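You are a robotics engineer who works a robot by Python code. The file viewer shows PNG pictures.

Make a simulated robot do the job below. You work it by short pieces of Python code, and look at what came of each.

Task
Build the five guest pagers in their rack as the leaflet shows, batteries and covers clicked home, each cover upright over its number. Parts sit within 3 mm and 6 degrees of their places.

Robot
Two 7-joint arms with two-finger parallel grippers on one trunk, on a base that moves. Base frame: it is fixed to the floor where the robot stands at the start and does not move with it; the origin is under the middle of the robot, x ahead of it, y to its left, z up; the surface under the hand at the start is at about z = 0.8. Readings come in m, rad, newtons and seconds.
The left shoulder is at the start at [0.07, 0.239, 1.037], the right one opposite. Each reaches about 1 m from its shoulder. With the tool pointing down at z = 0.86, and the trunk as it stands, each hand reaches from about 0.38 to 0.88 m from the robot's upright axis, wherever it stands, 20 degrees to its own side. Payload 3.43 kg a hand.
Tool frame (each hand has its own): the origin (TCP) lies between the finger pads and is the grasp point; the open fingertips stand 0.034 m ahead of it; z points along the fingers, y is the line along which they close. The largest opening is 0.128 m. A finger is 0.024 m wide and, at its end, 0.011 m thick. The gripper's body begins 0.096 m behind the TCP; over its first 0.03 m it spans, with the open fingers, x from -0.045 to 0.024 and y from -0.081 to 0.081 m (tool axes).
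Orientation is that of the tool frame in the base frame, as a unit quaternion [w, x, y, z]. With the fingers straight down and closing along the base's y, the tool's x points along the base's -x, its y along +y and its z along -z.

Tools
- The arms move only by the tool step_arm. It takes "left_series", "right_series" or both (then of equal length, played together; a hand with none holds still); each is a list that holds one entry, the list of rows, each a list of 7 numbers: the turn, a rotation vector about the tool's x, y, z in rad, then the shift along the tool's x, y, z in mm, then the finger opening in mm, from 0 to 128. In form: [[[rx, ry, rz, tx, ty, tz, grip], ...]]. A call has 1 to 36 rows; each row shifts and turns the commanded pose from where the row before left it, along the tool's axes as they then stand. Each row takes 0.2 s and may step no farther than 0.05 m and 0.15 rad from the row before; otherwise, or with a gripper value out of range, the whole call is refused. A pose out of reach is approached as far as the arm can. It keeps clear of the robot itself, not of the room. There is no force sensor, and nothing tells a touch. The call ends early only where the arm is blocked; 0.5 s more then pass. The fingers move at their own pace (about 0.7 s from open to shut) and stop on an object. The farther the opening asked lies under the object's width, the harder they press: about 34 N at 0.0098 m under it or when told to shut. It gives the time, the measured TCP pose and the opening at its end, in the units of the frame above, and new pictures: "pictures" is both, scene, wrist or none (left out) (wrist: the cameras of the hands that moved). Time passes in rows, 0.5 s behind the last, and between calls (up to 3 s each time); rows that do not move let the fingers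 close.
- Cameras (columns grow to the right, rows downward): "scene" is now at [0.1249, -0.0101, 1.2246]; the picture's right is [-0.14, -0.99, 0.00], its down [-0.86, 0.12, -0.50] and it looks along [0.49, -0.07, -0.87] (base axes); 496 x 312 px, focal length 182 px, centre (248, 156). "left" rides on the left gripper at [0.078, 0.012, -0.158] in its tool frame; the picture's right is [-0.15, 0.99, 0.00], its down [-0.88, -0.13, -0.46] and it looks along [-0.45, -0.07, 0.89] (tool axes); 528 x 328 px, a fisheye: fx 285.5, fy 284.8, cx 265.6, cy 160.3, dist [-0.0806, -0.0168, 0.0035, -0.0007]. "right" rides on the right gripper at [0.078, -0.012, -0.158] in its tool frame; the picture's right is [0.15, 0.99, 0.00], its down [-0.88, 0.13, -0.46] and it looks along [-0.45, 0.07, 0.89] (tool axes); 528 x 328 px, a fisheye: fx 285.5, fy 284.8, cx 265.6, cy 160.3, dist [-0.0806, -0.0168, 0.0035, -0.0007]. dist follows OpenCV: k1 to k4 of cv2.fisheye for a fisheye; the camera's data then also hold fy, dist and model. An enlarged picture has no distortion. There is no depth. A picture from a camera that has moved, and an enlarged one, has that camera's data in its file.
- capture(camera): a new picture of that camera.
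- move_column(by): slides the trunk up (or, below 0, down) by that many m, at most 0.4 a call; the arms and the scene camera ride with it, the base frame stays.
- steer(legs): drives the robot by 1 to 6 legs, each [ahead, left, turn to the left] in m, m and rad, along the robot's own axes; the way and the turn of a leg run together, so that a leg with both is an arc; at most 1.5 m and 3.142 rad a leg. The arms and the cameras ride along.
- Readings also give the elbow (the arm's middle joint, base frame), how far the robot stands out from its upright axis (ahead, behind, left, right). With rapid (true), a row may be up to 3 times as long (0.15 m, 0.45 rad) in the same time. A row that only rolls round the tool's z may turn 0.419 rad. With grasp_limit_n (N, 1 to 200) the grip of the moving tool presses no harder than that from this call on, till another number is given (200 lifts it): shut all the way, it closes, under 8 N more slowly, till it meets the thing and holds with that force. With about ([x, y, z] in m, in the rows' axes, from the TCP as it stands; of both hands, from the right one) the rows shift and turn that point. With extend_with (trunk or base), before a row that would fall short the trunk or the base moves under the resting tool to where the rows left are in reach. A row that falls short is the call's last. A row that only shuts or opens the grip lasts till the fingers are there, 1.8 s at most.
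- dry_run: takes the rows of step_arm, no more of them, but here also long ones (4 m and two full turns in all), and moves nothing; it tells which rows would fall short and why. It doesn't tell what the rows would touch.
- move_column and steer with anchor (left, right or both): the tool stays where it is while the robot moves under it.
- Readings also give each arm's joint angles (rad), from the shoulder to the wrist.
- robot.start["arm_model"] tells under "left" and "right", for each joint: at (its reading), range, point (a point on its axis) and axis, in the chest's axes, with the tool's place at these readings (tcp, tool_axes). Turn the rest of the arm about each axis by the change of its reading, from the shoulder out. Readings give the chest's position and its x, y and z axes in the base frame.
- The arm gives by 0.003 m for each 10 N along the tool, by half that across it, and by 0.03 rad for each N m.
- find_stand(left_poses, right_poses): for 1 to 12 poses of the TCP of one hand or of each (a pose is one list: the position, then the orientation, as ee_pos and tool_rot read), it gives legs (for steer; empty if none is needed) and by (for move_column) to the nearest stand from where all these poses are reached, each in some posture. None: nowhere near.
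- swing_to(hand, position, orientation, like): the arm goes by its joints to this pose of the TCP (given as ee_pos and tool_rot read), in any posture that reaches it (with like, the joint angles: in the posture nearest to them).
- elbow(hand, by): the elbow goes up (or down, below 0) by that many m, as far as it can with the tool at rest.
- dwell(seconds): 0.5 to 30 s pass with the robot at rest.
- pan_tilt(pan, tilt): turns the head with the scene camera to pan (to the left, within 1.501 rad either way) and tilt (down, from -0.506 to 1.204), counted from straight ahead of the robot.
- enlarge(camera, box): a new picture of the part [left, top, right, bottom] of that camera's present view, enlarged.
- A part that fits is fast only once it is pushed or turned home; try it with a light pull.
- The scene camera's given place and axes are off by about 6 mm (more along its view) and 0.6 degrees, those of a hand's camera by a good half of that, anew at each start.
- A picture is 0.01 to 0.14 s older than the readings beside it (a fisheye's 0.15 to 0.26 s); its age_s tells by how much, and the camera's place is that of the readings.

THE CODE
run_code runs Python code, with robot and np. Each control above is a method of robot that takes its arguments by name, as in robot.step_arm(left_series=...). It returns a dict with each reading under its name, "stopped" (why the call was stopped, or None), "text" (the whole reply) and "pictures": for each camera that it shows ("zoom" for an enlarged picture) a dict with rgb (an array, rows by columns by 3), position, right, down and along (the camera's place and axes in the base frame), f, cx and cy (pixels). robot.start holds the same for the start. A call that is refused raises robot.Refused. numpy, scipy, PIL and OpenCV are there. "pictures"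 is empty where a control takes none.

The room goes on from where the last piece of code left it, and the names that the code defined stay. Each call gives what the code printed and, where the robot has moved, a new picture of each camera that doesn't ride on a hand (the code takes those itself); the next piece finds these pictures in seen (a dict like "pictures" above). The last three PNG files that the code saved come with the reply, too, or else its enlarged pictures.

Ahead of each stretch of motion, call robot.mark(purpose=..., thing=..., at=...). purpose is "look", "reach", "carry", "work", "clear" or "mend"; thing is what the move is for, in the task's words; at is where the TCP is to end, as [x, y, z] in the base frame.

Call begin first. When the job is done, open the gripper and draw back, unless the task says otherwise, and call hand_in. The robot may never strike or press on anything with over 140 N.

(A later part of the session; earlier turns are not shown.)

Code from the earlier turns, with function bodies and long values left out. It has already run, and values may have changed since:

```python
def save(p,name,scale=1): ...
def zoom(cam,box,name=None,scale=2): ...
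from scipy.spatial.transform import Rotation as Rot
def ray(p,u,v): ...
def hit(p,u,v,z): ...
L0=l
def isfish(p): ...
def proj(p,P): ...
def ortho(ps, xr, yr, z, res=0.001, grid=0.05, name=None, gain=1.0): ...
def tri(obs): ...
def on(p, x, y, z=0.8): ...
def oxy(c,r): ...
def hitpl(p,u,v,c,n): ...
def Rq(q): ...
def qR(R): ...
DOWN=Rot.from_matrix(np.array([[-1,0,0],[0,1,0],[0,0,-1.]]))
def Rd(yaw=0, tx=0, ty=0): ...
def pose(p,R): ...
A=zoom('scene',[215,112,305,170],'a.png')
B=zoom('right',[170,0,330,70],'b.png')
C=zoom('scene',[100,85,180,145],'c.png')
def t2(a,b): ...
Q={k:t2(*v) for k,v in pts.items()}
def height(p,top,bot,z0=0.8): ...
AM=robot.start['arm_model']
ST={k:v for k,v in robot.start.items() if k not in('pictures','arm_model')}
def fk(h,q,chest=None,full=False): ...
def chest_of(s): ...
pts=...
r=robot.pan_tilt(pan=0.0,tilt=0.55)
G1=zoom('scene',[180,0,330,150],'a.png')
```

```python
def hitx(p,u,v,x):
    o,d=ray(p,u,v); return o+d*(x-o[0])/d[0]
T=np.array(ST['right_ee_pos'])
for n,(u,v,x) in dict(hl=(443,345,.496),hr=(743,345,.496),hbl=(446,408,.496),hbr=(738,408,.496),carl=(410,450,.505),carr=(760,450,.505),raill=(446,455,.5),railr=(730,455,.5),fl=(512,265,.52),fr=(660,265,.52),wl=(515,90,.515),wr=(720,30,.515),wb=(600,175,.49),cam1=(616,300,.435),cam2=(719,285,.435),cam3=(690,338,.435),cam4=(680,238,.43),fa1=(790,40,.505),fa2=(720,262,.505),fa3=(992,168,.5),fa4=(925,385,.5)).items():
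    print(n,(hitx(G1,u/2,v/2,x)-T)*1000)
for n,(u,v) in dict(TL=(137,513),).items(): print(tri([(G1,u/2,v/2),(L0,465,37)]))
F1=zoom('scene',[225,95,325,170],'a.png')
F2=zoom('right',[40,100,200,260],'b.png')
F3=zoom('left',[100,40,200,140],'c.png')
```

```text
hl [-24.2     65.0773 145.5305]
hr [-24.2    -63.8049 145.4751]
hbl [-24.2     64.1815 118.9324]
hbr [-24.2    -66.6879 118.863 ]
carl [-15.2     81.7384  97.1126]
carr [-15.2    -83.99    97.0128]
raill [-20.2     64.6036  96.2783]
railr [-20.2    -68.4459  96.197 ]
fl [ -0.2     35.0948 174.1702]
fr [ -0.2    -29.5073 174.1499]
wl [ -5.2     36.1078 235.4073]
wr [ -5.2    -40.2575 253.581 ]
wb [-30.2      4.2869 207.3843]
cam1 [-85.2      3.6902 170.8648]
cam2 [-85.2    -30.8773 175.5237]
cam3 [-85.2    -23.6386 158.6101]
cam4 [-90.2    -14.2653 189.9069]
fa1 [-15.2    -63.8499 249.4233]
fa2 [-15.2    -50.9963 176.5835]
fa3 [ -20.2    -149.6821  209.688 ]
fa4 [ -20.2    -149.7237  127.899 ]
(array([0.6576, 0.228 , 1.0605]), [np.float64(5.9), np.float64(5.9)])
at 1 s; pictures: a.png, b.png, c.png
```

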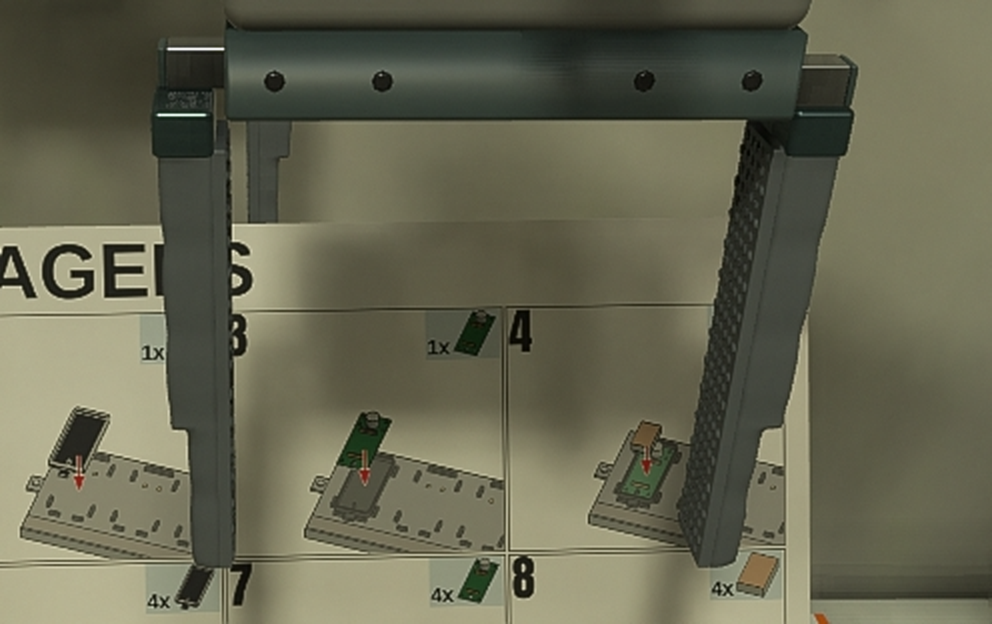

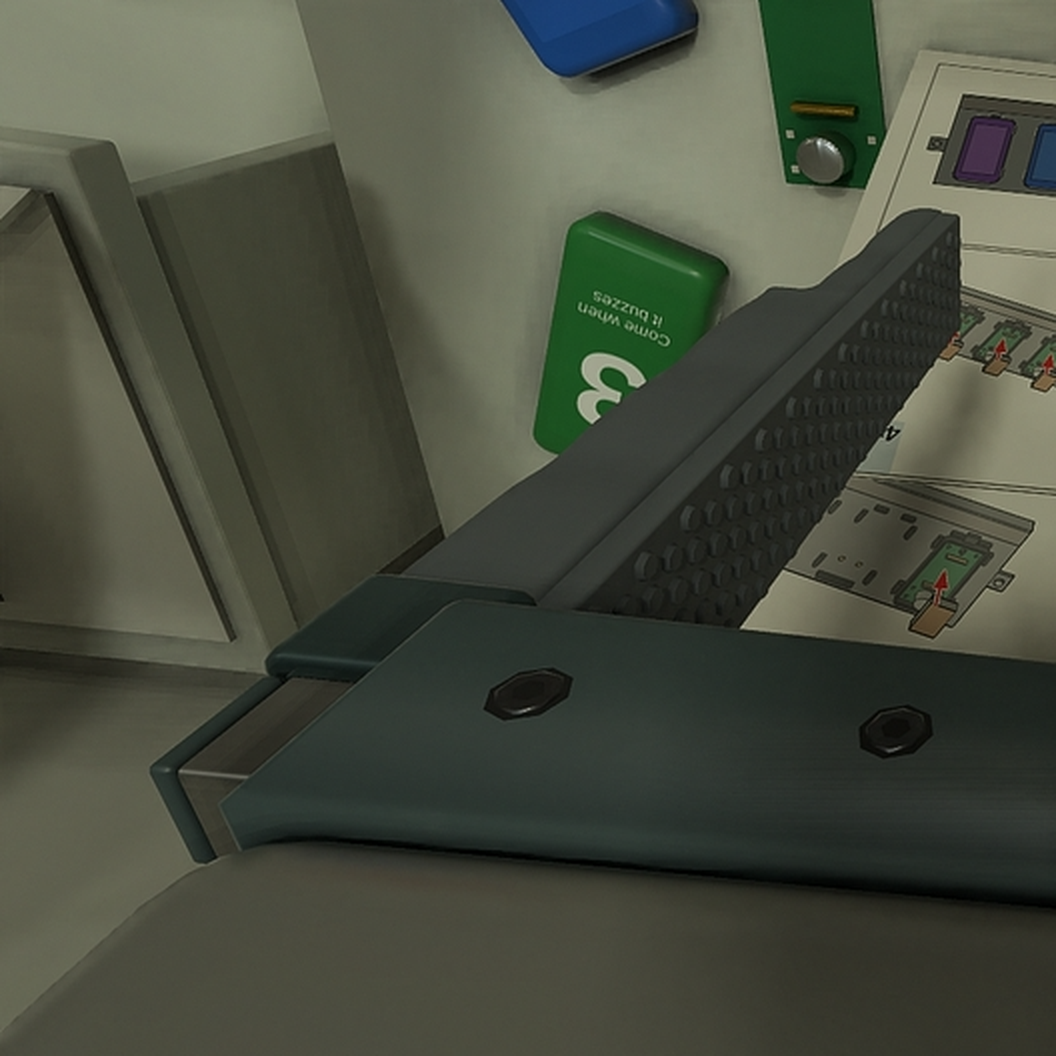

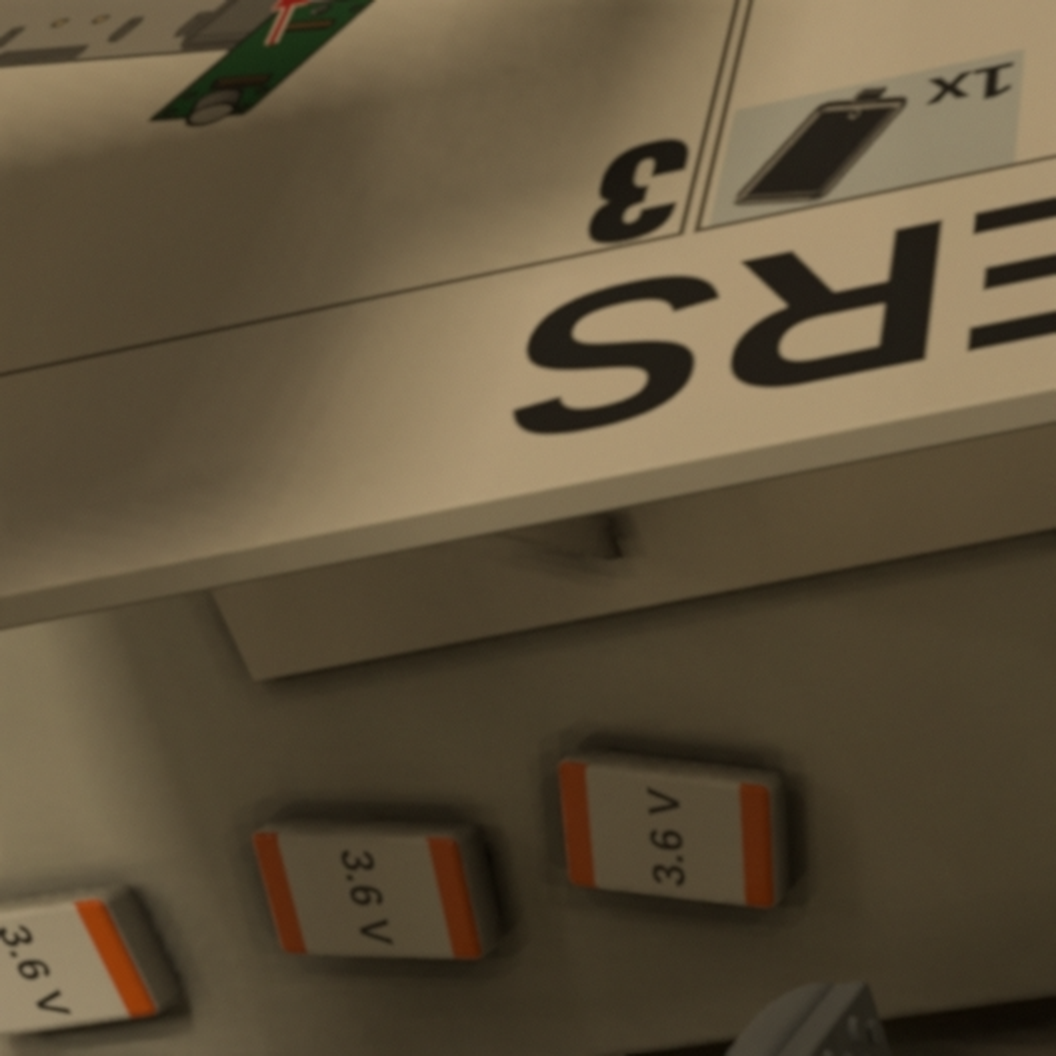

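```python
from scipy.spatial.transform import Slerp
from scipy.optimize import least_squares
LOG=[]
def upd(r):
    global ST
    if 'left_ee_pos' in r:
        ST={k:v for k,v in r.items() if k not in('pictures','arm_model')}; LOG.append(ST)
    if r.get('stopped'): print('STOPPED:',r['stopped'])
    return r
def cur(h): return np.array(ST[h+'_ee_pos']),Rq(ST[h+'_tool_rot'])
def show(hs=('left','right')):
    for h in hs:
        p,R=cur(h); M=R.as_matrix()
        print(h,p,'cam az %.1f'%np.degrees(np.arctan2(M[1,0],M[0,0])),'z',M[:,2],'grip',ST[h+'_grip_width'],'elbow',ST[h+'_elbow'],'q',ST[h+'_joint angles'])
    print('t',ST['t'],'base',ST['robot x, y, heading'],'chest',ST['chest position'],'out',ST['stands out'])
def Rc(az,lean=(0,0)):
    # tool down, camera (tool +x) toward azimuth az deg; lean=(dx,dy) deg: the wrist leans toward +x/+y
    R=Rot.from_euler('z',az-180,degrees=True)*DOWN
    return Rot.from_rotvec(np.radians([-lean[1],lean[0],0]))*R
# leaflet slab
LB=np.array([0.510,0.224,0.802]); LU=np.array([0.520,-0.203,0.802])-LB; LV=np.array([0.660,0.224,1.060])-LB
def d_leaf(P):
    u=LU/np.linalg.norm(LU); v=LV-(LV@u)*u; lv=np.linalg.norm(v); v/=lv
    Q=P-LB; a=np.clip(Q@u,0,np.linalg.norm(LU)); b=np.clip(Q@v,0,lv)
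    return np.linalg.norm(Q-a[:,None]*u-b[:,None]*v,axis=1)-0.005
LU=np.array([0.524,-0.203,0.802])-LB
def box_pts(x,y,z,n=5):
    g=np.array(np.meshgrid(np.linspace(*x,n),np.linspace(*y,2*n),np.linspace(*z,n))).reshape(3,-1).T; return g
def grip_pts(h,g):
    s=1 if h=='left' else -1; w=max(0.066,g/2000+0.018)
    return np.vstack([box_pts((-.045,.025),(-w,w),(-.152,-.096)),box_pts((.06,.103),(s*.013-.019,s*.013+.019),(-.195,-.152),3),
      box_pts((-.012,.012),(g/2000,g/2000+.015),(-.096,.034),3),box_pts((-.012,.012),(-g/2000-.015,-g/2000),(-.096,.034),3)])
def arm_spheres(pts,P,Rt):
    sh,el,wr=pts[1],pts[3],pts[5]
    S=[sh+(el-sh)*t for t in np.linspace(0.1,1,8)]; r=[0.06]*8
    S+=[el+(wr-el)*t for t in np.linspace(0.1,0.95,14)]; r+=list(np.linspace(0.052,0.041,14))
    S+=[wr,P-Rt[:,2]*0.18]; r+=[0.05,0.036]
    return np.array(S),np.array(r)
def clear(h,q,P,Rt,g,chest):
    P0,R0_,pts,axs=fk(h,q,chest,True); pts=pts+(P-P0)*np.array([0,0,0,.5,.7,1,1])[:,None]
    S,r=arm_spheres(pts,P,Rt); G=grip_pts(h,g)@Rt.T+P
    return dict(back=min((0.831-S[:,0]-r).min(),(0.831-G[:,0]).min()),left=min((0.45-S[:,1]-r).min(),(0.45-G[:,1]).min()),
       leafA=(d_leaf(S)-r).min(),leafG=d_leaf(G).min(),table=(S[:,2]-r-0.83).min()),pts
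def jac(h,q,chest):
    P,Rt,pts,axs=fk(h,q,chest,True)
    return P,Rt,pts,np.vstack([np.cross(axs,P-pts).T,axs.T])
def ik(h,q,P,Rt,chest,it=30,qref=None,kn=0.0):
    q=np.array(q,float); lo,hi=np.array(AM[h]['range']).T
    for _ in range(it):
        p,R,pts,J=jac(h,q,chest); e=np.r_[P-p,0.3*Rot.from_matrix(Rt@R.T).as_rotvec()]; J=J.copy(); J[3:]*=0.3
        W=np.ones(7)
        for _2 in range(3):
            Jw=J*W; Ji=Jw.T@np.linalg.inv(Jw@Jw.T+1e-5*np.eye(6)); dq=W*(Ji@e)
            if qref is not None: dq+=W*((np.eye(7)-Ji@Jw)@(kn*(qref-q)))
            bad=((q+dq>hi)&(dq>0))|((q+dq<lo)&(dq<0))
            if not (bad&(W>0)).any(): break
            W[bad]=0
        dq*=min(1,0.3/max(1e-9,np.abs(dq).max())); q=np.clip(q+dq,lo,hi)
        if np.abs(dq).max()<1e-4: break
    return q,np.linalg.norm(e)
def swivel(h,pts):
    sh,el,wr=pts[1],pts[3],pts[5]; a=(wr-sh)/np.linalg.norm(wr-sh); d=np.array([0,0,-1.]); d-=a*(d@a); d/=np.linalg.norm(d)
    o=np.cross(a,d)*(1 if h=='left' else -1); e=el-sh
    return np.degrees(np.arctan2(e@o,e@d))   # 0 down, 90 out, 180 up
for h in ('left','right'):
    P,R=cur(h); c,pts=clear(h,ST[h+'_joint angles'],P,R.as_matrix(),128,chest_of(ST)); print(h,c,swivel(h,pts))
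robot.mark(purpose='reach',thing='far shell and battery',at=[0.755,0.32,0.84])
r=upd(robot.move_column(by=0.3,anchor='both')); show()
for h in ('left','right'):
    P,R=cur(h); c,pts=clear(h,ST[h+'_joint angles'],P,R.as_matrix(),128,chest_of(ST)); print(h,c,swivel(h,pts),fk(h,ST[h+'_joint angles'],chest_of(ST))[0]-P)
```

```text
left {'back': np.float64(0.05125627261597081), 'left': np.float64(0.1283099444904831), 'leafA': np.float64(0.1258688470529044), 'leafG': np.float64(0.053736117398996114), 'table': np.float64(0.159704538577354)} 83.27488361028807
right {'back': np.float64(0.2621066035714689), 'left': np.float64(0.4237), 'leafA': np.float64(0.18240715639228192), 'leafG': np.float64(0.09373895180301195), 'table': np.float64(0.15720634865636496)} 76.95981618500312
left [0.7316 0.07   1.0586] cam az 180.0 z [-0.004  0.    -1.   ] grip 0.128 elbow [0.4898, 0.3137, 1.2945] q [1.47, 0.251, -1.485, 1.157, -1.686, 1.587, -2.241]
right [ 0.5206 -0.0558  1.0588] cam az 180.0 z [-0.002  0.    -1.   ] grip 0.128 elbow [0.4633, -0.3869, 1.2592] q [1.358, 0.428, -1.41, 1.976, -1.726, 1.71, -1.62]
t 6.4 base [-0.0026, -0.0023, -0.006] chest [0.006, -0.0005, 1.3356] out [0.787, 0.299, 0.391, 0.456]
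left {'back': np.float64(0.04960105708206612), 'left': np.float64(0.07621213923698755), 'leafA': np.float64(0.1498348735898007), 'leafG': np.float64(0.054907406908389814), 'table': np.float64(0.3725985600057601)} 84.33550728069183 [-0.0048  0.0005  0.0032]
right {'back': np.float64(0.2613447185288121), 'left': np.float64(0.4238), 'leafA': np.float64(0.1911918260057932), 'leafG': np.float64(0.09314491173056787), 'table': np.float64(0.36422592725770253)} 79.17775727324926 [-0.0049 -0.0001  0.0034]
at 6 s; pictures: scene
```

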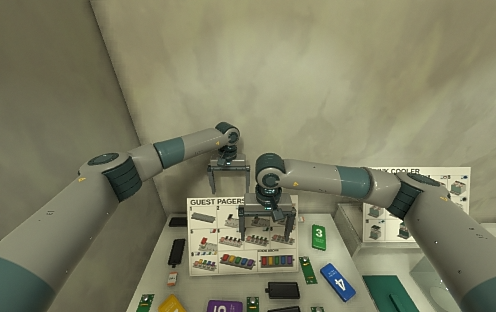

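```python
for h in ('left','right'):
    q=np.array(robot.start[h+'_joint angles']); c,C=chest_of(robot.start); P,Rt=fk(h,q,(c,C))
    for dz in np.linspace(0,0.3,31): q,e=ik(h,q,P,Rt,(c+[0,0,dz],C))
    print(h,q,np.array(ST[h+'_joint angles']))
def ik_sw(h,P,Rt,chest,sw,q0):
    lo,hi=np.array(AM[h]['range']).T
    def f(q):
        p,R,pts,_=fk(h,q,chest,True); d=(swivel(h,pts)-sw+180)%360-180
        return np.r_[p-P,0.3*Rot.from_matrix(Rt@R.T).as_rotvec(),0.0003*d]
    best=None
    for k in range(6):
        x0=np.clip(np.array(q0)+(0 if k==0 else np.random.randn(7)*0.7),lo+0.03,hi-0.03)
        s=least_squares(f,x0,bounds=(lo+0.02,hi-0.02))
        if best is None or s.cost<best.cost-1e-9: best=s
        if s.cost<1e-9: break
    return best.x,np.sqrt(2*best.cost)
def fmt(c): return {k:int(round(v*1000)) for k,v in c.items()}
ch=chest_of(ST)
for sw in (0,20,40,60,90,140,170):
    for h,P,R,g in (('left',[0.752,0.32,0.836],Rc(270,(-6,0)),70),('right',[0.757,-0.262,0.84],Rc(90,(-6,0)),44)):
        q,e=ik_sw(h,np.array(P),R.as_matrix(),ch,sw,ST[h+'_joint angles']); c,pts=clear(h,q,np.array(P),R.as_matrix(),g,ch)
        print(h,sw,q.round(2),round(e,4),pts[3].round(3),fmt(c))
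LZ=[zoom('left',[370,50,470,120]),zoom('left',[60,90,190,170])]
ortho(LZ[0],(0.70,0.83),(0.23,0.42),0.809,0.0002,0.01,'a.png',1.5)
ortho(LZ[1],(0.68,0.83),(-0.33,-0.07),0.81,0.00025,0.01,'b.png',1.3)
```

```text
left [ 1.4696  0.2516 -1.4844  1.1564 -1.6873  1.5856 -2.2408] [ 1.47   0.251 -1.485  1.157 -1.686  1.587 -2.241]
right [ 1.3577  0.4265 -1.4117  1.9776 -1.7283  1.7101 -1.6182] [ 1.358  0.428 -1.41   1.976 -1.726  1.71  -1.62 ]
left 0 [ 0.78  0.22 -0.21  0.94 -2.84  1.59 -1.53] 0.0056 [0.389 0.324 1.06 ] {'back': 23, 'left': 66, 'leafA': 45, 'leafG': 46, 'table': 149}
right 0 [ 0.8   0.16 -0.28  0.95 -2.84  1.6  -1.44] 0.0057 [ 0.396 -0.298  1.061] {'back': 18, 'left': 609, 'leafA': 24, 'leafG': 37, 'table': 153}
left 20 [ 0.78  0.22 -0.23  0.94 -2.82  1.59 -1.52] 0.0 [0.389 0.327 1.061] {'back': 23, 'left': 63, 'leafA': 45, 'leafG': 46, 'table': 149}
right 20 [ 0.8   0.16 -0.3   0.95 -2.83  1.6  -1.43] 0.0 [ 0.396 -0.3    1.062] {'back': 18, 'left': 609, 'leafA': 24, 'leafG': 37, 'table': 153}
left 40 [ 0.84  0.35 -0.57  0.94 -2.52  1.51 -1.36] 0.0 [0.393 0.371 1.084] {'back': 23, 'left': 19, 'leafA': 54, 'leafG': 46, 'table': 149}
right 40 [ 0.86  0.29 -0.63  0.95 -2.53  1.52 -1.27] 0.0 [ 0.404 -0.343  1.085] {'back': 18, 'left': 609, 'leafA': 31, 'leafG': 37, 'table': 153}
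left 60 [ 0.94  0.46 -0.93  0.94 -2.24  1.39 -1.23] 0.0 [0.403 0.404 1.119] {'back': 23, 'left': -14, 'leafA': 59, 'leafG': 46, 'table': 149}
right 60 [ 0.97  0.39 -0.99  0.95 -2.24  1.4  -1.14] 0.0 [ 0.417 -0.376  1.121] {'back': 18, 'left': 609, 'leafA': 33, 'leafG': 37, 'table': 153}
left 90 [ 1.17  0.53 -1.52  0.94 -1.82  1.15 -1.11] 0.0 [0.427 0.426 1.185] {'back': 23, 'left': -36, 'leafA': 59, 'leafG': 46, 'table': 149}
right 90 [ 1.19  0.45 -1.56  0.95 -1.83  1.16 -1.02] 0.0 [ 0.443 -0.396  1.187] {'back': 18, 'left': 609, 'leafA': 33, 'leafG': 37, 'table': 153}
left 140 [ 1.51  0.38 -2.48  0.94 -1.    0.72 -1.2 ] 0.0 [0.474 0.381 1.286] {'back': 23, 'left': 9, 'leafA': 59, 'leafG': 46, 'table': 149}
right 140 [ 1.52  0.3  -2.48  0.95 -1.02  0.73 -1.1 ] 0.0 [ 0.485 -0.346  1.289] {'back': 18, 'left': 609, 'leafA': 33, 'leafG': 37, 'table': 153}
left 170 [ 1.53  0.36 -2.55  0.94 -0.92  0.7  -1.23] 0.0079 [0.477 0.373 1.291] {'back': 23, 'left': 17, 'leafA': 59, 'leafG': 46, 'table': 149}
right 170 [ 1.54  0.28 -2.55  0.95 -0.94  0.71 -1.12] 0.0079 [ 0.487 -0.339  1.294] {'back': 18, 'left': 609, 'leafA': 33, 'leafG': 37, 'table': 153}
at 6 s; pictures: a.png, b.png
```

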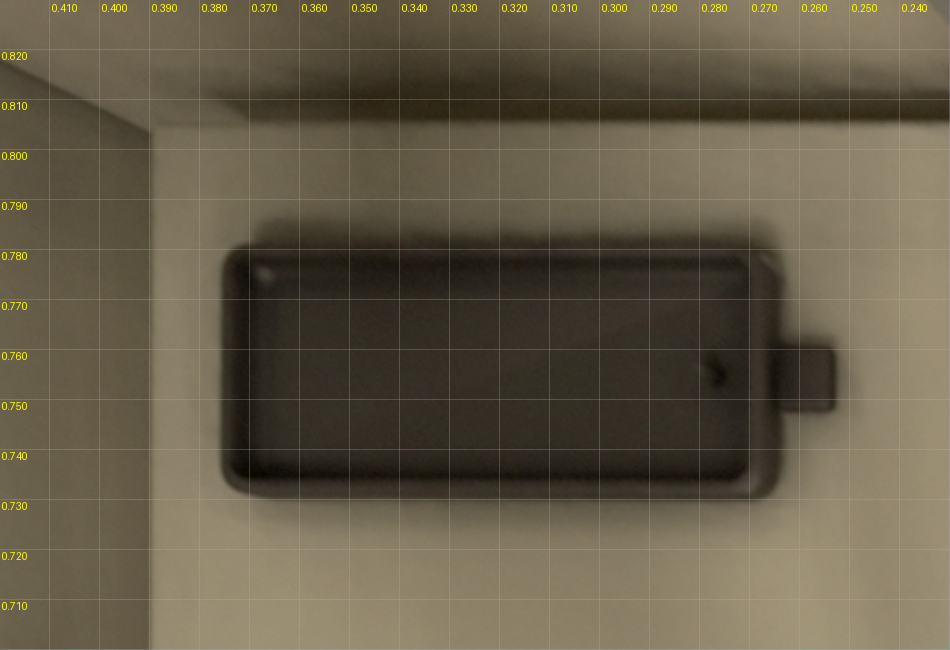

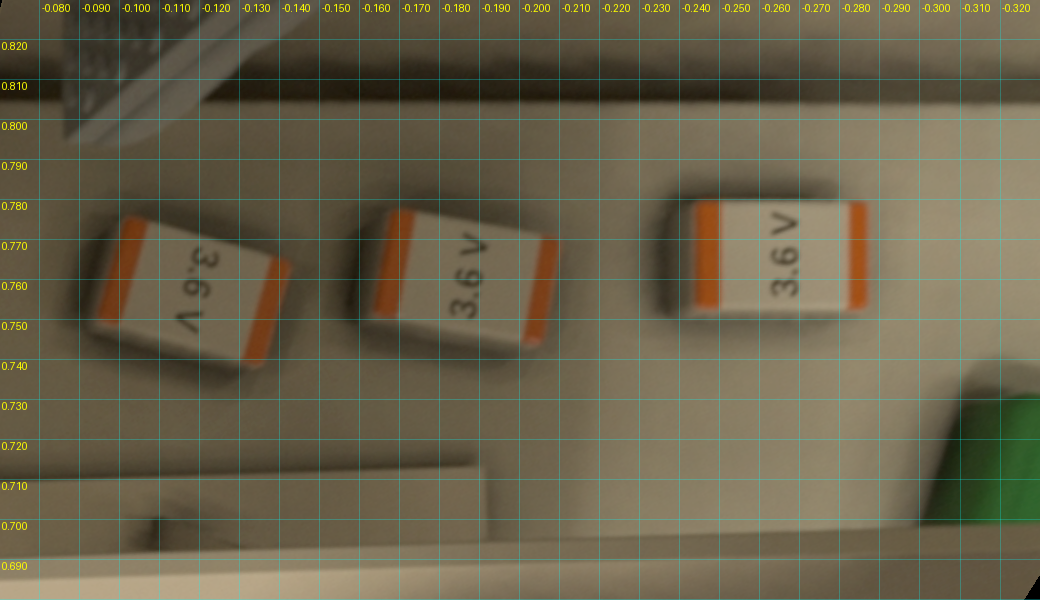

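```python
def curve(start,wps,blend=0.06):
    # start=(p,R,g); wps=[(p,R,g[,vmax_mm])]; dense samples with rounded corners
    W=[tuple(start)+(None,)]+[tuple(w)+((None,) if len(w)==3 else ()) for w in wps]
    P=[np.array(w[0],float) for w in W]; Rs=[w[1] for w in W]; G=[w[2] for w in W]
    L=[max(np.linalg.norm(P[i+1]-P[i]),(Rs[i].inv()*Rs[i+1]).magnitude()*0.3,1e-5) for i in range(len(W)-1)]
    S=np.r_[0,np.cumsum(L)]; sl=Slerp(S,Rot.concatenate(Rs))
    def lin(s): 
        s=min(max(s,0),S[-1]); return np.array([np.interp(s,S,[p[k] for p in P]) for k in range(3)]),sl([s])[0],np.interp(s,S,G)
    def at(s):
        for i in range(1,len(W)-1):
            b=min(blend,L[i-1]*0.45,L[i]*0.45)
            if abs(s-S[i])<b:
                t=(s-S[i]+b)/(2*b); a=lin(S[i]-b); c=lin(S[i]+b); m=lin(S[i])
                w0,w2=(1-t)**2,t*t
                p=m[0]+w0*(a[0]-m[0])+w2*(c[0]-m[0])
                R=m[1]*Rot.from_rotvec(w0*(m[1].inv()*a[1]).as_rotvec()+w2*(m[1].inv()*c[1]).as_rotvec())
                return p,R,m[2]+w0*(a[2]-m[2])+w2*(c[2]-m[2])
        return lin(s)
    return S,at,[w[3] for w in W[1:]]
def timing(S,vs,vmax=0.046,acc=0.016,v0=0.004):
    s=np.unique(np.r_[np.linspace(0,S[-1],400),S]); lim=np.full(len(s),vmax)
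    for i,v in enumerate(vs):
        if v: lim[(s>=S[i])&(s<=S[i+1])]=np.minimum(lim[(s>=S[i])&(s<=S[i+1])],v/1000)
    lim[0]=min(lim[0],v0*2); lim[-1]=min(lim[-1],v0)
    for i in range(1,len(s)): lim[i]=min(lim[i],np.sqrt(lim[i-1]**2+2*acc*(s[i]-s[i-1])))
    for i in range(len(s)-2,-1,-1): lim[i]=min(lim[i],np.sqrt(lim[i+1]**2+2*acc*(s[i+1]-s[i])))
    T=np.r_[0,np.cumsum(np.diff(s)/(0.5*(lim[1:]+lim[:-1])))]
    return s,T
CMD={}
for h in ('left','right'): CMD[h]=cur(h)+(128,)
def plan(goals,blend=0.06,start=None):
    cs={}
    for h,w in goals.items():
        S,at,vs=curve((start or CMD)[h],w,blend); s,T=timing(S,vs); cs[h]=(at,s,T)
    n=int(np.ceil(max(c[2][-1] for c in cs.values())))
    return {h:[at(np.interp(T[-1]*k/n,T,s)) for k in range(1,n+1)] for h,(at,s,T) in cs.items()}
def to_rows(h,poses,start=None):
    p,R,g=(start or CMD)[h]; rows=[]
    for p2,R2,g2 in poses:
        rows.append([float(x) for x in np.r_[(R.inv()*R2).as_rotvec(),R.inv().apply(p2-p)*1000,np.clip(g2,0,128)]]); p,R=p2,R2
    return rows
def sim(h,poses,q=None,chest=None,verbose=False):
    chest=chest or chest_of(ST); off=np.zeros(3)
    if q is None:
        q=ST[h+'_joint angles']; off=fk(h,q,chest)[0]-cur(h)[0]
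    lo,hi=np.array(AM[h]['range']).T; worst={}; me=0; ml=9; allp=[]
    for i,(p,R,g) in enumerate(poses):
        q,e=ik(h,q,p+off,R.as_matrix(),chest); c,pts=clear(h,q,p,R.as_matrix(),g,chest); me=max(me,e); ml=min(ml,np.minimum(q-lo,hi-q).min()); allp.append(arm_spheres(pts,p,R.as_matrix()))
        for k,v in c.items(): worst[k]=min(worst.get(k,9),v)
        if verbose: print(i,p.round(3),q.round(2),int(swivel(h,pts)),fmt(c),round(e,4))
    print(h,len(poses),'rows; min',fmt(worst),'err %.4f limit %.2f'%(me,ml),'end q',q.round(2),'sw',int(swivel(h,pts)),'elbow',pts[3].round(3))
    return q,allp
goals={'left':[([0.735,0.30,1.06],Rc(225),90),([0.735,0.32,0.93],Rc(270,(-6,0)),70),([0.752,0.32,0.84],Rc(270,(-6,0)),70)],
 'right':[([0.56,-0.28,1.04],Rc(150),90),([0.70,-0.29,0.97],Rc(100,(-6,0)),50),([0.752,-0.265,0.88],Rc(90,(-6,0)),44),([0.762,-0.265,0.84],Rc(90,(-6,0)),44)]}
PL=plan(goals)
for h in PL: sim(h,PL[h],verbose=True)
```

```text
0 [0.732 0.082 1.059] [ 1.47  0.27 -1.48  1.17 -1.68  1.59 -2.21] 84 {'back': 48, 'left': 67, 'leafA': 150, 'leafG': 57, 'table': 373} 0.0
1 [0.732 0.106 1.059] [ 1.47  0.32 -1.48  1.19 -1.68  1.59 -2.15] 84 {'back': 44, 'left': 48, 'leafA': 151, 'leafG': 53, 'table': 373} 0.0
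2 [0.733 0.141 1.059] [ 1.46  0.38 -1.47  1.22 -1.68  1.59 -2.07] 84 {'back': 36, 'left': 21, 'leafA': 151, 'leafG': 48, 'table': 373} 0.0
3 [0.733 0.179 1.059] [ 1.46  0.45 -1.47  1.25 -1.68  1.59 -1.98] 84 {'back': 29, 'left': -5, 'leafA': 152, 'leafG': 44, 'table': 373} 0.0
4 [0.734 0.217 1.059] [ 1.46  0.51 -1.46  1.26 -1.68  1.59 -1.9 ] 84 {'back': 24, 'left': -30, 'leafA': 153, 'leafG': 51, 'table': 373} 0.0
5 [0.734 0.254 1.059] [ 1.45  0.57 -1.45  1.25 -1.68  1.59 -1.83] 84 {'back': 21, 'left': -51, 'leafA': 155, 'leafG': 69, 'table': 373} 0.0
6 [0.735 0.283 1.053] [ 1.44  0.61 -1.45  1.25 -1.69  1.58 -1.74] 84 {'back': 19, 'left': -67, 'leafA': 155, 'leafG': 84, 'table': 367} 0.0
7 [0.735 0.3   1.041] [ 1.42  0.63 -1.44  1.25 -1.7   1.55 -1.64] 84 {'back': 18, 'left': -77, 'leafA': 149, 'leafG': 91, 'table': 355} 0.0
8 [0.735 0.306 1.021] [ 1.39  0.65 -1.44  1.25 -1.72  1.51 -1.52] 84 {'back': 19, 'left': -81, 'leafA': 135, 'leafG': 90, 'table': 335} 0.0
9 [0.735 0.309 1.   ] [ 1.36  0.66 -1.44  1.26 -1.75  1.47 -1.39] 85 {'back': 22, 'left': -84, 'leafA': 118, 'leafG': 80, 'table': 313} 0.0
10 [0.735 0.313 0.978] [ 1.32  0.66 -1.44  1.26 -1.78  1.42 -1.26] 85 {'back': 26, 'left': -86, 'leafA': 103, 'leafG': 62, 'table': 292} 0.0
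11 [0.735 0.316 0.957] [ 1.29  0.66 -1.44  1.26 -1.81  1.38 -1.14] 85 {'back': 32, 'left': -87, 'leafA': 90, 'leafG': 42, 'table': 270} 0.0
12 [0.736 0.319 0.933] [ 1.25  0.66 -1.45  1.24 -1.84  1.34 -1.03] 86 {'back': 36, 'left': -85, 'leafA': 78, 'leafG': 27, 'table': 246} 0.0
13 [0.741 0.32  0.901] [ 1.21  0.63 -1.45  1.18 -1.86  1.29 -1.01] 86 {'back': 35, 'left': -75, 'leafA': 71, 'leafG': 27, 'table': 214} 0.0
14 [0.746 0.32  0.869] [ 1.18  0.59 -1.45  1.09 -1.87  1.24 -1.05] 86 {'back': 29, 'left': -61, 'leafA': 64, 'leafG': 29, 'table': 182} 0.0
15 [0.75  0.32  0.849] [ 1.16  0.56 -1.46  1.02 -1.87  1.2  -1.08] 86 {'back': 25, 'left': -49, 'leafA': 60, 'leafG': 38, 'table': 162} 0.0
16 [0.752 0.32  0.84 ] [ 1.15  0.55 -1.46  0.99 -1.87  1.19 -1.09] 87 {'back': 23, 'left': -44, 'leafA': 59, 'leafG': 44, 'table': 153} 0.0
left 17 rows; min {'back': 18, 'left': -87, 'leafA': 59, 'leafG': 27, 'table': 153} err 0.0000 limit 0.41 end q [ 1.15  0.55 -1.46  0.99 -1.87  1.19 -1.09] sw 87 elbow [0.424 0.434 1.18 ]
0 [ 0.523 -0.07   1.058] [ 1.35  0.46 -1.41  1.98 -1.72  1.71 -1.61] 79 {'back': 257, 'left': 439, 'leafA': 189, 'leafG': 89, 'table': 364} 0.0
1 [ 0.528 -0.099  1.055] [ 1.35  0.52 -1.4   2.   -1.72  1.7  -1.6 ] 79 {'back': 250, 'left': 468, 'leafA': 185, 'leafG': 80, 'table': 363} 0.0
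2 [ 0.535 -0.14   1.052] [ 1.33  0.62 -1.39  2.01 -1.73  1.69 -1.58] 80 {'back': 237, 'left': 511, 'leafA': 178, 'leafG': 68, 'table': 364} 0.0
3 [ 0.543 -0.182  1.048] [ 1.32  0.71 -1.38  2.   -1.73  1.68 -1.57] 80 {'back': 224, 'left': 557, 'leafA': 172, 'leafG': 56, 'table': 362} 0.0
4 [ 0.55  -0.225  1.045] [ 1.31  0.79 -1.36  1.99 -1.73  1.66 -1.57] 81 {'back': 213, 'left': 603, 'leafA': 166, 'leafG': 45, 'table': 359} 0.0
5 [ 0.561 -0.259  1.039] [ 1.3   0.85 -1.35  1.95 -1.74  1.64 -1.56] 82 {'back': 199, 'left': 639, 'leafA': 164, 'leafG': 32, 'table': 353} 0.0
6 [ 0.578 -0.278  1.031] [ 1.28  0.87 -1.35  1.9  -1.76  1.62 -1.51] 82 {'back': 179, 'left': 660, 'leafA': 157, 'leafG': 34, 'table': 345} 0.0
7 [ 0.6   -0.283  1.02 ] [ 1.27  0.85 -1.35  1.83 -1.78  1.59 -1.42] 82 {'back': 156, 'left': 658, 'leafA': 142, 'leafG': 31, 'table': 334} 0.0
8 [ 0.623 -0.284  1.009] [ 1.25  0.82 -1.34  1.75 -1.81  1.56 -1.33] 81 {'back': 133, 'left': 651, 'leafA': 126, 'leafG': 41, 'table': 322} 0.0
9 [ 0.646 -0.286  0.997] [ 1.24  0.79 -1.34  1.67 -1.84  1.54 -1.23] 81 {'back': 112, 'left': 645, 'leafA': 112, 'leafG': 47, 'table': 311} 0.0
10 [ 0.669 -0.288  0.985] [ 1.23  0.75 -1.33  1.59 -1.87  1.51 -1.13] 80 {'back': 92, 'left': 641, 'leafA': 99, 'leafG': 55, 'table': 299} 0.0
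11 [ 0.692 -0.288  0.97 ] [ 1.21  0.71 -1.33  1.49 -1.9   1.48 -1.05] 80 {'back': 74, 'left': 637, 'leafA': 86, 'leafG': 57, 'table': 284} 0.0
12 [ 0.714 -0.283  0.944] [ 1.19  0.65 -1.33  1.38 -1.93  1.44 -1.  ] 79 {'back': 56, 'left': 630, 'leafA': 67, 'leafG': 28, 'table': 257} 0.0
13 [ 0.735 -0.273  0.909] [ 1.16  0.58 -1.33  1.24 -1.96  1.38 -0.98] 79 {'back': 38, 'left': 620, 'leafA': 50, 'leafG': 5, 'table': 222} 0.0
14 [ 0.753 -0.266  0.875] [ 1.13  0.5  -1.34  1.09 -1.97  1.32 -0.99] 78 {'back': 23, 'left': 613, 'leafA': 45, 'leafG': 22, 'table': 188} 0.0
15 [ 0.759 -0.265  0.851] [ 1.11  0.46 -1.34  1.   -1.98  1.28 -1.03] 78 {'back': 16, 'left': 612, 'leafA': 39, 'leafG': 34, 'table': 164} 0.0
16 [ 0.762 -0.265  0.84 ] [ 1.11  0.45 -1.34  0.96 -1.98  1.26 -1.05] 78 {'back': 13, 'left': 612, 'leafA': 38, 'leafG': 41, 'table': 153} 0.0
right 17 rows; min {'back': 13, 'left': 439, 'leafA': 38, 'leafG': 5, 'table': 153} err 0.0000 limit 0.30 end q [ 1.11  0.45 -1.34  0.96 -1.98  1.26 -1.05] sw 78 elbow [ 0.435 -0.396  1.161]
at 6 s; pictures: none, as the robot has not moved
```

```python
def sim_swing(h,P,R,sw,g,verbose=False):
    ch=chest_of(ST); q0=np.array(ST[h+'_joint angles']); off=fk(h,q0,ch)[0]-cur(h)[0]
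    q1,e=ik_sw(h,np.array(P)+off,R.as_matrix(),ch,sw,q0); worst={}
    for t in np.linspace(0,1,15):
        q=q0+(q1-q0)*t; p,Rt=fk(h,q,ch); c,pts=clear(h,q,p-off,Rt,g,ch)
        for k,v in c.items(): worst[k]=min(worst.get(k,9),v)
        if verbose: print((p-off).round(3),Rt[:,2].round(2),fmt(c))
    print(q1.round(2),'err %.4f'%e,fmt(worst)); return q1
PE=[0.72,0.33,0.93]
qL=sim_swing('left',PE,Rc(270,(-6,0)),22,128,True)
PL=plan({'left':[([0.752,0.32,0.84],Rc(270,(-6,0)),70)]},start={'left':(np.array(PE),Rc(270,(-6,0)),128)}); sim('left',PL['left'],qL)
goals={'right':[([0.56,-0.33,1.03],Rc(150),90),([0.71,-0.34,0.94],Rc(100,(-6,0)),50),([0.755,-0.285,0.875],Rc(90,(-6,0)),44)]}
PL=plan(goals); _=sim('right',PL['right'],verbose=True)
```

```text
[0.732 0.07  1.059] [ 0.  0. -1.] {'back': 50, 'left': 76, 'leafA': 150, 'leafG': 55, 'table': 373}
[0.734 0.068 1.055] [ 0.02 -0.02 -1.  ] {'back': 48, 'left': 74, 'leafA': 146, 'leafG': 54, 'table': 369}
[0.738 0.07  1.051] [ 0.04 -0.04 -1.  ] {'back': 41, 'left': 72, 'leafA': 142, 'leafG': 50, 'table': 365}
[0.742 0.074 1.047] [ 0.06 -0.06 -1.  ] {'back': 33, 'left': 69, 'leafA': 138, 'leafG': 46, 'table': 349}
[0.747 0.082 1.042] [ 0.08 -0.08 -0.99] {'back': 24, 'left': 67, 'leafA': 135, 'leafG': 42, 'table': 330}
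[0.751 0.093 1.037] [ 0.09 -0.09 -0.99] {'back': 16, 'left': 64, 'leafA': 130, 'leafG': 40, 'table': 312}
[0.755 0.107 1.031] [ 0.11 -0.1  -0.99] {'back': 8, 'left': 61, 'leafA': 124, 'leafG': 38, 'table': 294}
[0.759 0.125 1.024] [ 0.13 -0.1  -0.99] {'back': 1, 'left': 57, 'leafA': 114, 'leafG': 38, 'table': 276}
[0.761 0.146 1.015] [ 0.14 -0.1  -0.99] {'back': -4, 'left': 54, 'leafA': 104, 'leafG': 32, 'table': 259}
[0.761 0.17  1.004] [ 0.15 -0.1  -0.98] {'back': -7, 'left': 50, 'leafA': 95, 'leafG': 21, 'table': 242}
[0.759 0.198 0.992] [ 0.15 -0.08 -0.98] {'back': -6, 'left': 46, 'leafA': 87, 'leafG': 8, 'table': 226}
[0.755 0.228 0.979] [ 0.15 -0.07 -0.99] {'back': -5, 'left': 42, 'leafA': 78, 'leafG': 11, 'table': 209}
[0.747 0.26  0.964] [ 0.14 -0.05 -0.99] {'back': 1, 'left': 38, 'leafA': 69, 'leafG': 26, 'table': 194}
[0.736 0.294 0.947] [ 0.13 -0.02 -0.99] {'back': 12, 'left': 34, 'leafA': 69, 'leafG': 31, 'table': 179}
[0.72 0.33 0.93] [ 0.1  -0.   -0.99] {'back': 29, 'left': 29, 'leafA': 79, 'leafG': 17, 'table': 164}
[ 0.75  0.3  -0.22  1.31 -2.75  1.89 -1.44] err 0.0000 {'back': -7, 'left': 29, 'leafA': 69, 'leafG': 8, 'table': 164}
left 5 rows; min {'back': 23, 'left': 34, 'leafA': 47, 'leafG': 13, 'table': 153} err 0.0000 limit 0.07 end q [ 0.79  0.24 -0.26  0.95 -2.8   1.59 -1.5 ] sw 21 elbow [0.39  0.332 1.063]
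0 [ 0.523 -0.07   1.057] [ 1.35  0.46 -1.41  1.98 -1.72  1.71 -1.62] 79 {'back': 258, 'left': 439, 'leafA': 189, 'leafG': 89, 'table': 364} 0.0
1 [ 0.527 -0.099  1.054] [ 1.34  0.53 -1.4   2.   -1.72  1.7  -1.61] 79 {'back': 253, 'left': 468, 'leafA': 185, 'leafG': 82, 'table': 363} 0.0
2 [ 0.533 -0.14   1.05 ] [ 1.33  0.62 -1.39  2.01 -1.73  1.69 -1.61] 80 {'back': 242, 'left': 511, 'leafA': 179, 'leafG': 71, 'table': 363} 0.0
3 [ 0.539 -0.182  1.045] [ 1.32  0.71 -1.38  2.02 -1.73  1.67 -1.62] 81 {'back': 231, 'left': 555, 'leafA': 172, 'leafG': 60, 'table': 359} 0.0
4 [ 0.545 -0.225  1.041] [ 1.3   0.8  -1.37  2.01 -1.73  1.65 -1.64] 81 {'back': 221, 'left': 601, 'leafA': 167, 'leafG': 51, 'table': 355} 0.0
5 [ 0.551 -0.268  1.037] [ 1.29  0.88 -1.36  1.98 -1.74  1.63 -1.66] 82 {'back': 212, 'left': 646, 'leafA': 170, 'leafG': 43, 'table': 351} 0.0
6 [ 0.56  -0.304  1.03 ] [ 1.28  0.94 -1.35  1.94 -1.74  1.61 -1.67] 83 {'back': 200, 'left': 662, 'leafA': 176, 'leafG': 60, 'table': 344} 0.0
7 [ 0.576 -0.326  1.021] [ 1.26  0.95 -1.35  1.88 -1.76  1.58 -1.63] 84 {'back': 181, 'left': 663, 'leafA': 174, 'leafG': 71, 'table': 335} 0.0
8 [ 0.598 -0.333  1.007] [ 1.24  0.93 -1.35  1.8  -1.78  1.55 -1.55] 84 {'back': 157, 'left': 662, 'leafA': 162, 'leafG': 79, 'table': 321} 0.0
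9 [ 0.623 -0.334  0.992] [ 1.23  0.9  -1.34  1.71 -1.81  1.52 -1.46] 83 {'back': 133, 'left': 661, 'leafA': 146, 'leafG': 79, 'table': 306} 0.0
10 [ 0.648 -0.336  0.977] [ 1.21  0.86 -1.34  1.62 -1.84  1.48 -1.36] 83 {'back': 110, 'left': 660, 'leafA': 133, 'leafG': 81, 'table': 291} 0.0
11 [ 0.673 -0.338  0.962] [ 1.2   0.81 -1.33  1.52 -1.87  1.45 -1.27] 82 {'back': 88, 'left': 659, 'leafA': 123, 'leafG': 78, 'table': 276} 0.0
12 [ 0.697 -0.338  0.947] [ 1.18  0.76 -1.33  1.42 -1.89  1.42 -1.18] 82 {'back': 68, 'left': 657, 'leafA': 114, 'leafG': 50, 'table': 260} 0.0
13 [ 0.72  -0.326  0.925] [ 1.17  0.69 -1.33  1.31 -1.92  1.39 -1.11] 81 {'back': 50, 'left': 655, 'leafA': 97, 'leafG': 26, 'table': 238} 0.0
14 [ 0.738 -0.306  0.899] [ 1.15  0.61 -1.33  1.2  -1.94  1.35 -1.06] 80 {'back': 34, 'left': 652, 'leafA': 77, 'leafG': 8, 'table': 212} 0.0
15 [ 0.75  -0.291  0.882] [ 1.14  0.55 -1.33  1.11 -1.96  1.33 -1.04] 79 {'back': 25, 'left': 638, 'leafA': 66, 'leafG': 21, 'table': 195} 0.0
16 [ 0.755 -0.285  0.875] [ 1.14  0.52 -1.33  1.07 -1.96  1.31 -1.03] 79 {'back': 20, 'left': 632, 'leafA': 60, 'leafG': 25, 'table': 188} 0.0
right 17 rows; min {'back': 20, 'left': 439, 'leafA': 60, 'leafG': 8, 'table': 188} err 0.0000 limit 0.30 end q [ 1.14  0.52 -1.33  1.07 -1.96  1.31 -1.03] sw 79 elbow [ 0.428 -0.426  1.178]
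at 6 s; pictures: none, as the robot has not moved
```

```python
P,R=cur('left'); ch=chest_of(ST); off=fk('left',ST['left_joint angles'],ch)[0]-P
goals={'left':[([0.738,0.31,1.04],Rc(215),80),([0.742,0.325,0.96],Rc(255,(-3,0)),74),([0.748,0.322,0.885],Rc(270,(-5,0)),70)],
'right':[([0.56,-0.335,1.03],Rc(150),90),([0.745,-0.345,0.92],Rc(90,(-5,0)),50),([0.757,-0.285,0.872],Rc(90,(-5,0)),44)]}
PL=plan(goals,0.05)
for sw in (20,25,30,35):
    q,e=ik_sw('left',P+off,R.as_matrix(),ch,sw,ST['left_joint angles']); c,pts=clear('left',q,P,R.as_matrix(),128,ch); print(sw,q.round(2),round(e,4),pts[3],fmt(c))
    sim('left',PL['left'],q)
_=sim('right',PL['right'])
```

```text
20 [ 1.15  0.1  -0.78  1.15 -2.32  1.99 -2.43] 0.0066 [0.4738 0.2586 1.1809] {'back': 49, 'left': 131, 'leafA': 133, 'leafG': 55, 'table': 291}
left 17 rows; min {'back': 14, 'left': -6, 'leafA': 67, 'leafG': 28, 'table': 193} err 0.0000 limit 0.01 end q [ 0.83  0.33 -0.42  1.05 -2.62  1.68 -1.39] sw 32 elbow [0.394 0.366 1.083]
25 [ 1.15  0.1  -0.78  1.15 -2.32  1.99 -2.43] 0.0052 [0.4739 0.2587 1.181 ] {'back': 49, 'left': 131, 'leafA': 133, 'leafG': 55, 'table': 291}
left 17 rows; min {'back': 14, 'left': -6, 'leafA': 67, 'leafG': 28, 'table': 193} err 0.0000 limit 0.01 end q [ 0.83  0.33 -0.43  1.05 -2.62  1.68 -1.39] sw 32 elbow [0.394 0.366 1.083]
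30 [ 1.15  0.1  -0.78  1.15 -2.32  1.99 -2.43] 0.0037 [0.4741 0.2589 1.1811] {'back': 48, 'left': 131, 'leafA': 133, 'leafG': 55, 'table': 291}
left 17 rows; min {'back': 14, 'left': -6, 'leafA': 67, 'leafG': 28, 'table': 193} err 0.0000 limit 0.01 end q [ 0.83  0.33 -0.43  1.05 -2.61  1.68 -1.39] sw 32 elbow [0.394 0.366 1.083]
35 [ 1.15  0.1  -0.78  1.15 -2.32  1.99 -2.43] 0.0022 [0.4742 0.2591 1.1812] {'back': 48, 'left': 131, 'leafA': 134, 'leafG': 55, 'table': 291}
left 17 rows; min {'back': 14, 'left': -6, 'leafA': 67, 'leafG': 28, 'table': 193} err 0.0000 limit 0.01 end q [ 0.83  0.33 -0.43  1.05 -2.61  1.68 -1.39] sw 32 elbow [0.394 0.367 1.083]
right 17 rows; min {'back': 17, 'left': 440, 'leafA': 62, 'leafG': 29, 'table': 185} err 0.0000 limit 0.30 end q [ 1.14  0.51 -1.34  1.03 -1.94  1.32 -1.05] sw 79 elbow [ 0.431 -0.419  1.179]
at 6 s; pictures: none, as the robot has not moved
```

```python
goals={'left':[([0.74,0.27,1.03],Rc(205),80),([0.744,0.32,0.95],Rc(250,(-3,0)),74),([0.748,0.322,0.885],Rc(270,(-5,0)),70),([0.755,0.321,0.836],Rc(270,(-5,0)),70)],
'right':[([0.56,-0.335,1.03],Rc(150),90),([0.745,-0.345,0.92],Rc(90,(-5,0)),50),([0.757,-0.285,0.872],Rc(90,(-5,0)),44),([0.766,-0.266,0.838],Rc(90,(-5,0)),44)]}
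PL=plan(goals,0.05)
for dz in (0.04,0.06,0.08,0.10):
    c,C=chest_of(ST); ch2=(c+[0,0,dz],C); print('dz',dz)
    for h in ('left','right'):
        P,R=cur(h); q=np.array(ST[h+'_joint angles']); P0=fk(h,q,(c,C))[0]
        for d in np.linspace(0,dz,8): q,e=ik(h,q,P0,R.as_matrix(),(c+[0,0,d],C))
        if h=='left':
            for sw in range(20,50,2):
                q2,e=ik_sw('left',P0,R.as_matrix(),ch2,sw,q)
                if e<1e-4: break
            print(' sw',sw,fk(h,q,ch2,True)[2][3],fk(h,q2,ch2,True)[2][3]); q=q2
        sim(h,PL[h],q,ch2)
```

```text
dz 0.04
 sw 34 [0.4901 0.3105 1.3144] [0.4571 0.2406 1.1876]
left 18 rows; min {'back': 12, 'left': 34, 'leafA': 46, 'leafG': 22, 'table': 149} err 0.0000 limit 0.03 end q [ 0.81  0.21 -0.28  0.77 -2.8   1.46 -1.54] sw 21 elbow [0.398 0.321 1.11 ]
right 18 rows; min {'back': 8, 'left': 440, 'leafA': 43, 'leafG': 29, 'table': 151} err 0.0000 limit 0.35 end q [ 1.08  0.34 -1.35  0.72 -1.95  1.18 -1.18] sw 78 elbow [ 0.439 -0.354  1.187]
dz 0.06
 sw 28 [0.4888 0.3083 1.3236] [0.4475 0.2257 1.1895]
left 18 rows; min {'back': 12, 'left': 53, 'leafA': 45, 'leafG': 22, 'table': 149} err 0.0000 limit 0.00 end q [ 0.82  0.18 -0.21  0.68 -2.86  1.4  -1.58] sw 17 elbow [0.402 0.309 1.131]
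right 18 rows; min {'back': 8, 'left': 440, 'leafA': 42, 'leafG': 29, 'table': 151} err 0.0000 limit 0.37 end q [ 1.06  0.31 -1.34  0.63 -1.95  1.14 -1.23] sw 78 elbow [ 0.44  -0.338  1.199]
dz 0.08
 sw 20 [0.4872 0.3056 1.3329] [0.4361 0.205  1.1921]
left 18 rows; min {'back': 12, 'left': 67, 'leafA': 45, 'leafG': 22, 'table': 149} err 0.0000 limit 0.00 end q [ 0.84  0.17 -0.22  0.58 -2.86  1.32 -1.59] sw 17 elbow [0.408 0.304 1.157]
right 18 rows; min {'back': 8, 'left': 440, 'leafA': 40, 'leafG': 29, 'table': 151} err 0.0000 limit 0.40 end q [ 1.05  0.25 -1.33  0.51 -1.94  1.1  -1.3 ] sw 77 elbow [ 0.441 -0.317  1.212]
dz 0.1
 sw 20 [0.4855 0.3022 1.3422] [0.4316 0.2048 1.205 ]
left 18 rows; min {'back': 12, 'left': 67, 'leafA': 47, 'leafG': 22, 'table': 149} err 0.0000 limit 0.00 end q [ 0.88  0.15 -0.22  0.43 -2.86  1.22 -1.62] sw 17 elbow [0.419 0.297 1.191]
right 18 rows; min {'back': 8, 'left': 440, 'leafA': 35, 'leafG': 29, 'table': 151} err 0.0000 limit 0.27 end q [ 1.04  0.16 -1.31  0.3  -1.9   1.04 -1.42] sw 76 elbow [ 0.445 -0.278  1.228]
at 6 s; pictures: none, as the robot has not moved
```

```python
robot.mark(purpose='reach',thing='far shell',at=[0.748,0.322,0.885])
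r=upd(robot.move_column(by=0.05,anchor='both')); show()
r=upd(robot.elbow(hand='left',by=-0.125)); show()
for h in ('left','right'): CMD[h]=cur(h)+(128,)
goals={'left':[([0.738,0.27,1.03],Rc(205),80),([0.742,0.322,0.95],Rc(250,(-3,0)),74),([0.748,0.322,0.885],Rc(270,(-5,0)),70)],
'right':[([0.56,-0.335,1.03],Rc(150),90),([0.748,-0.348,0.92],Rc(90,(-6,0)),50),([0.757,-0.288,0.872],Rc(90,(-7,0)),44)]}
PL=plan(goals,0.05)
for h in PL: sim(h,PL[h])
print(robot.dry_run(left_series=[to_rows('left',PL['left'])],right_series=[to_rows('right',PL['right'])])['text'])
```

```text
left [0.7324 0.0708 1.0589] cam az 180.0 z [-0.004  0.    -1.   ] grip 0.128 elbow [0.4864, 0.3121, 1.3204] q [1.41, 0.243, -1.511, 1.131, -1.723, 1.52, -2.255]
right [ 0.5181 -0.0555  1.0592] cam az 180.0 z [-0.002  0.    -1.   ] grip 0.128 elbow [0.4578, -0.3868, 1.2807] q [1.286, 0.429, -1.461, 1.953, -1.817, 1.656, -1.642]
t 7.9 base [-0.0026, -0.0023, -0.006] chest [0.006, 0.0002, 1.3846] out [0.787, 0.299, 0.387, 0.455]
left [0.732  0.0705 1.0592] cam az 180.0 z [-0.004 -0.002 -1.   ] grip 0.128 elbow [0.4529, 0.2411, 1.1935] q [1.04, 0.047, -0.654, 1.133, -2.51, 1.97, -2.527]
right [ 0.5188 -0.0557  1.0579] cam az 180.0 z [-0.002  0.    -1.   ] grip 0.128 elbow [0.4623, -0.3884, 1.2763] q [1.288, 0.429, -1.461, 1.953, -1.817, 1.656, -1.642]
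t 9.9 base [-0.0026, -0.0023, -0.006] chest [0.0058, -0.0003, 1.385] out [0.789, 0.299, 0.322, 0.455]
left 17 rows; min {'back': 14, 'left': 34, 'leafA': 64, 'leafG': 20, 'table': 198} err 0.0000 limit 0.02 end q [ 0.77  0.24 -0.24  0.98 -2.81  1.62 -1.51] sw 20 elbow [0.387 0.333 1.106]
right 17 rows; min {'back': 20, 'left': 440, 'leafA': 60, 'leafG': 23, 'table': 185} err 0.0000 limit 0.35 end q [ 1.08  0.48 -1.35  0.95 -1.98  1.21 -1.08] sw 80 elbow [ 0.425 -0.407  1.204]
every row is in reach
at 10 s; pictures: scene
```

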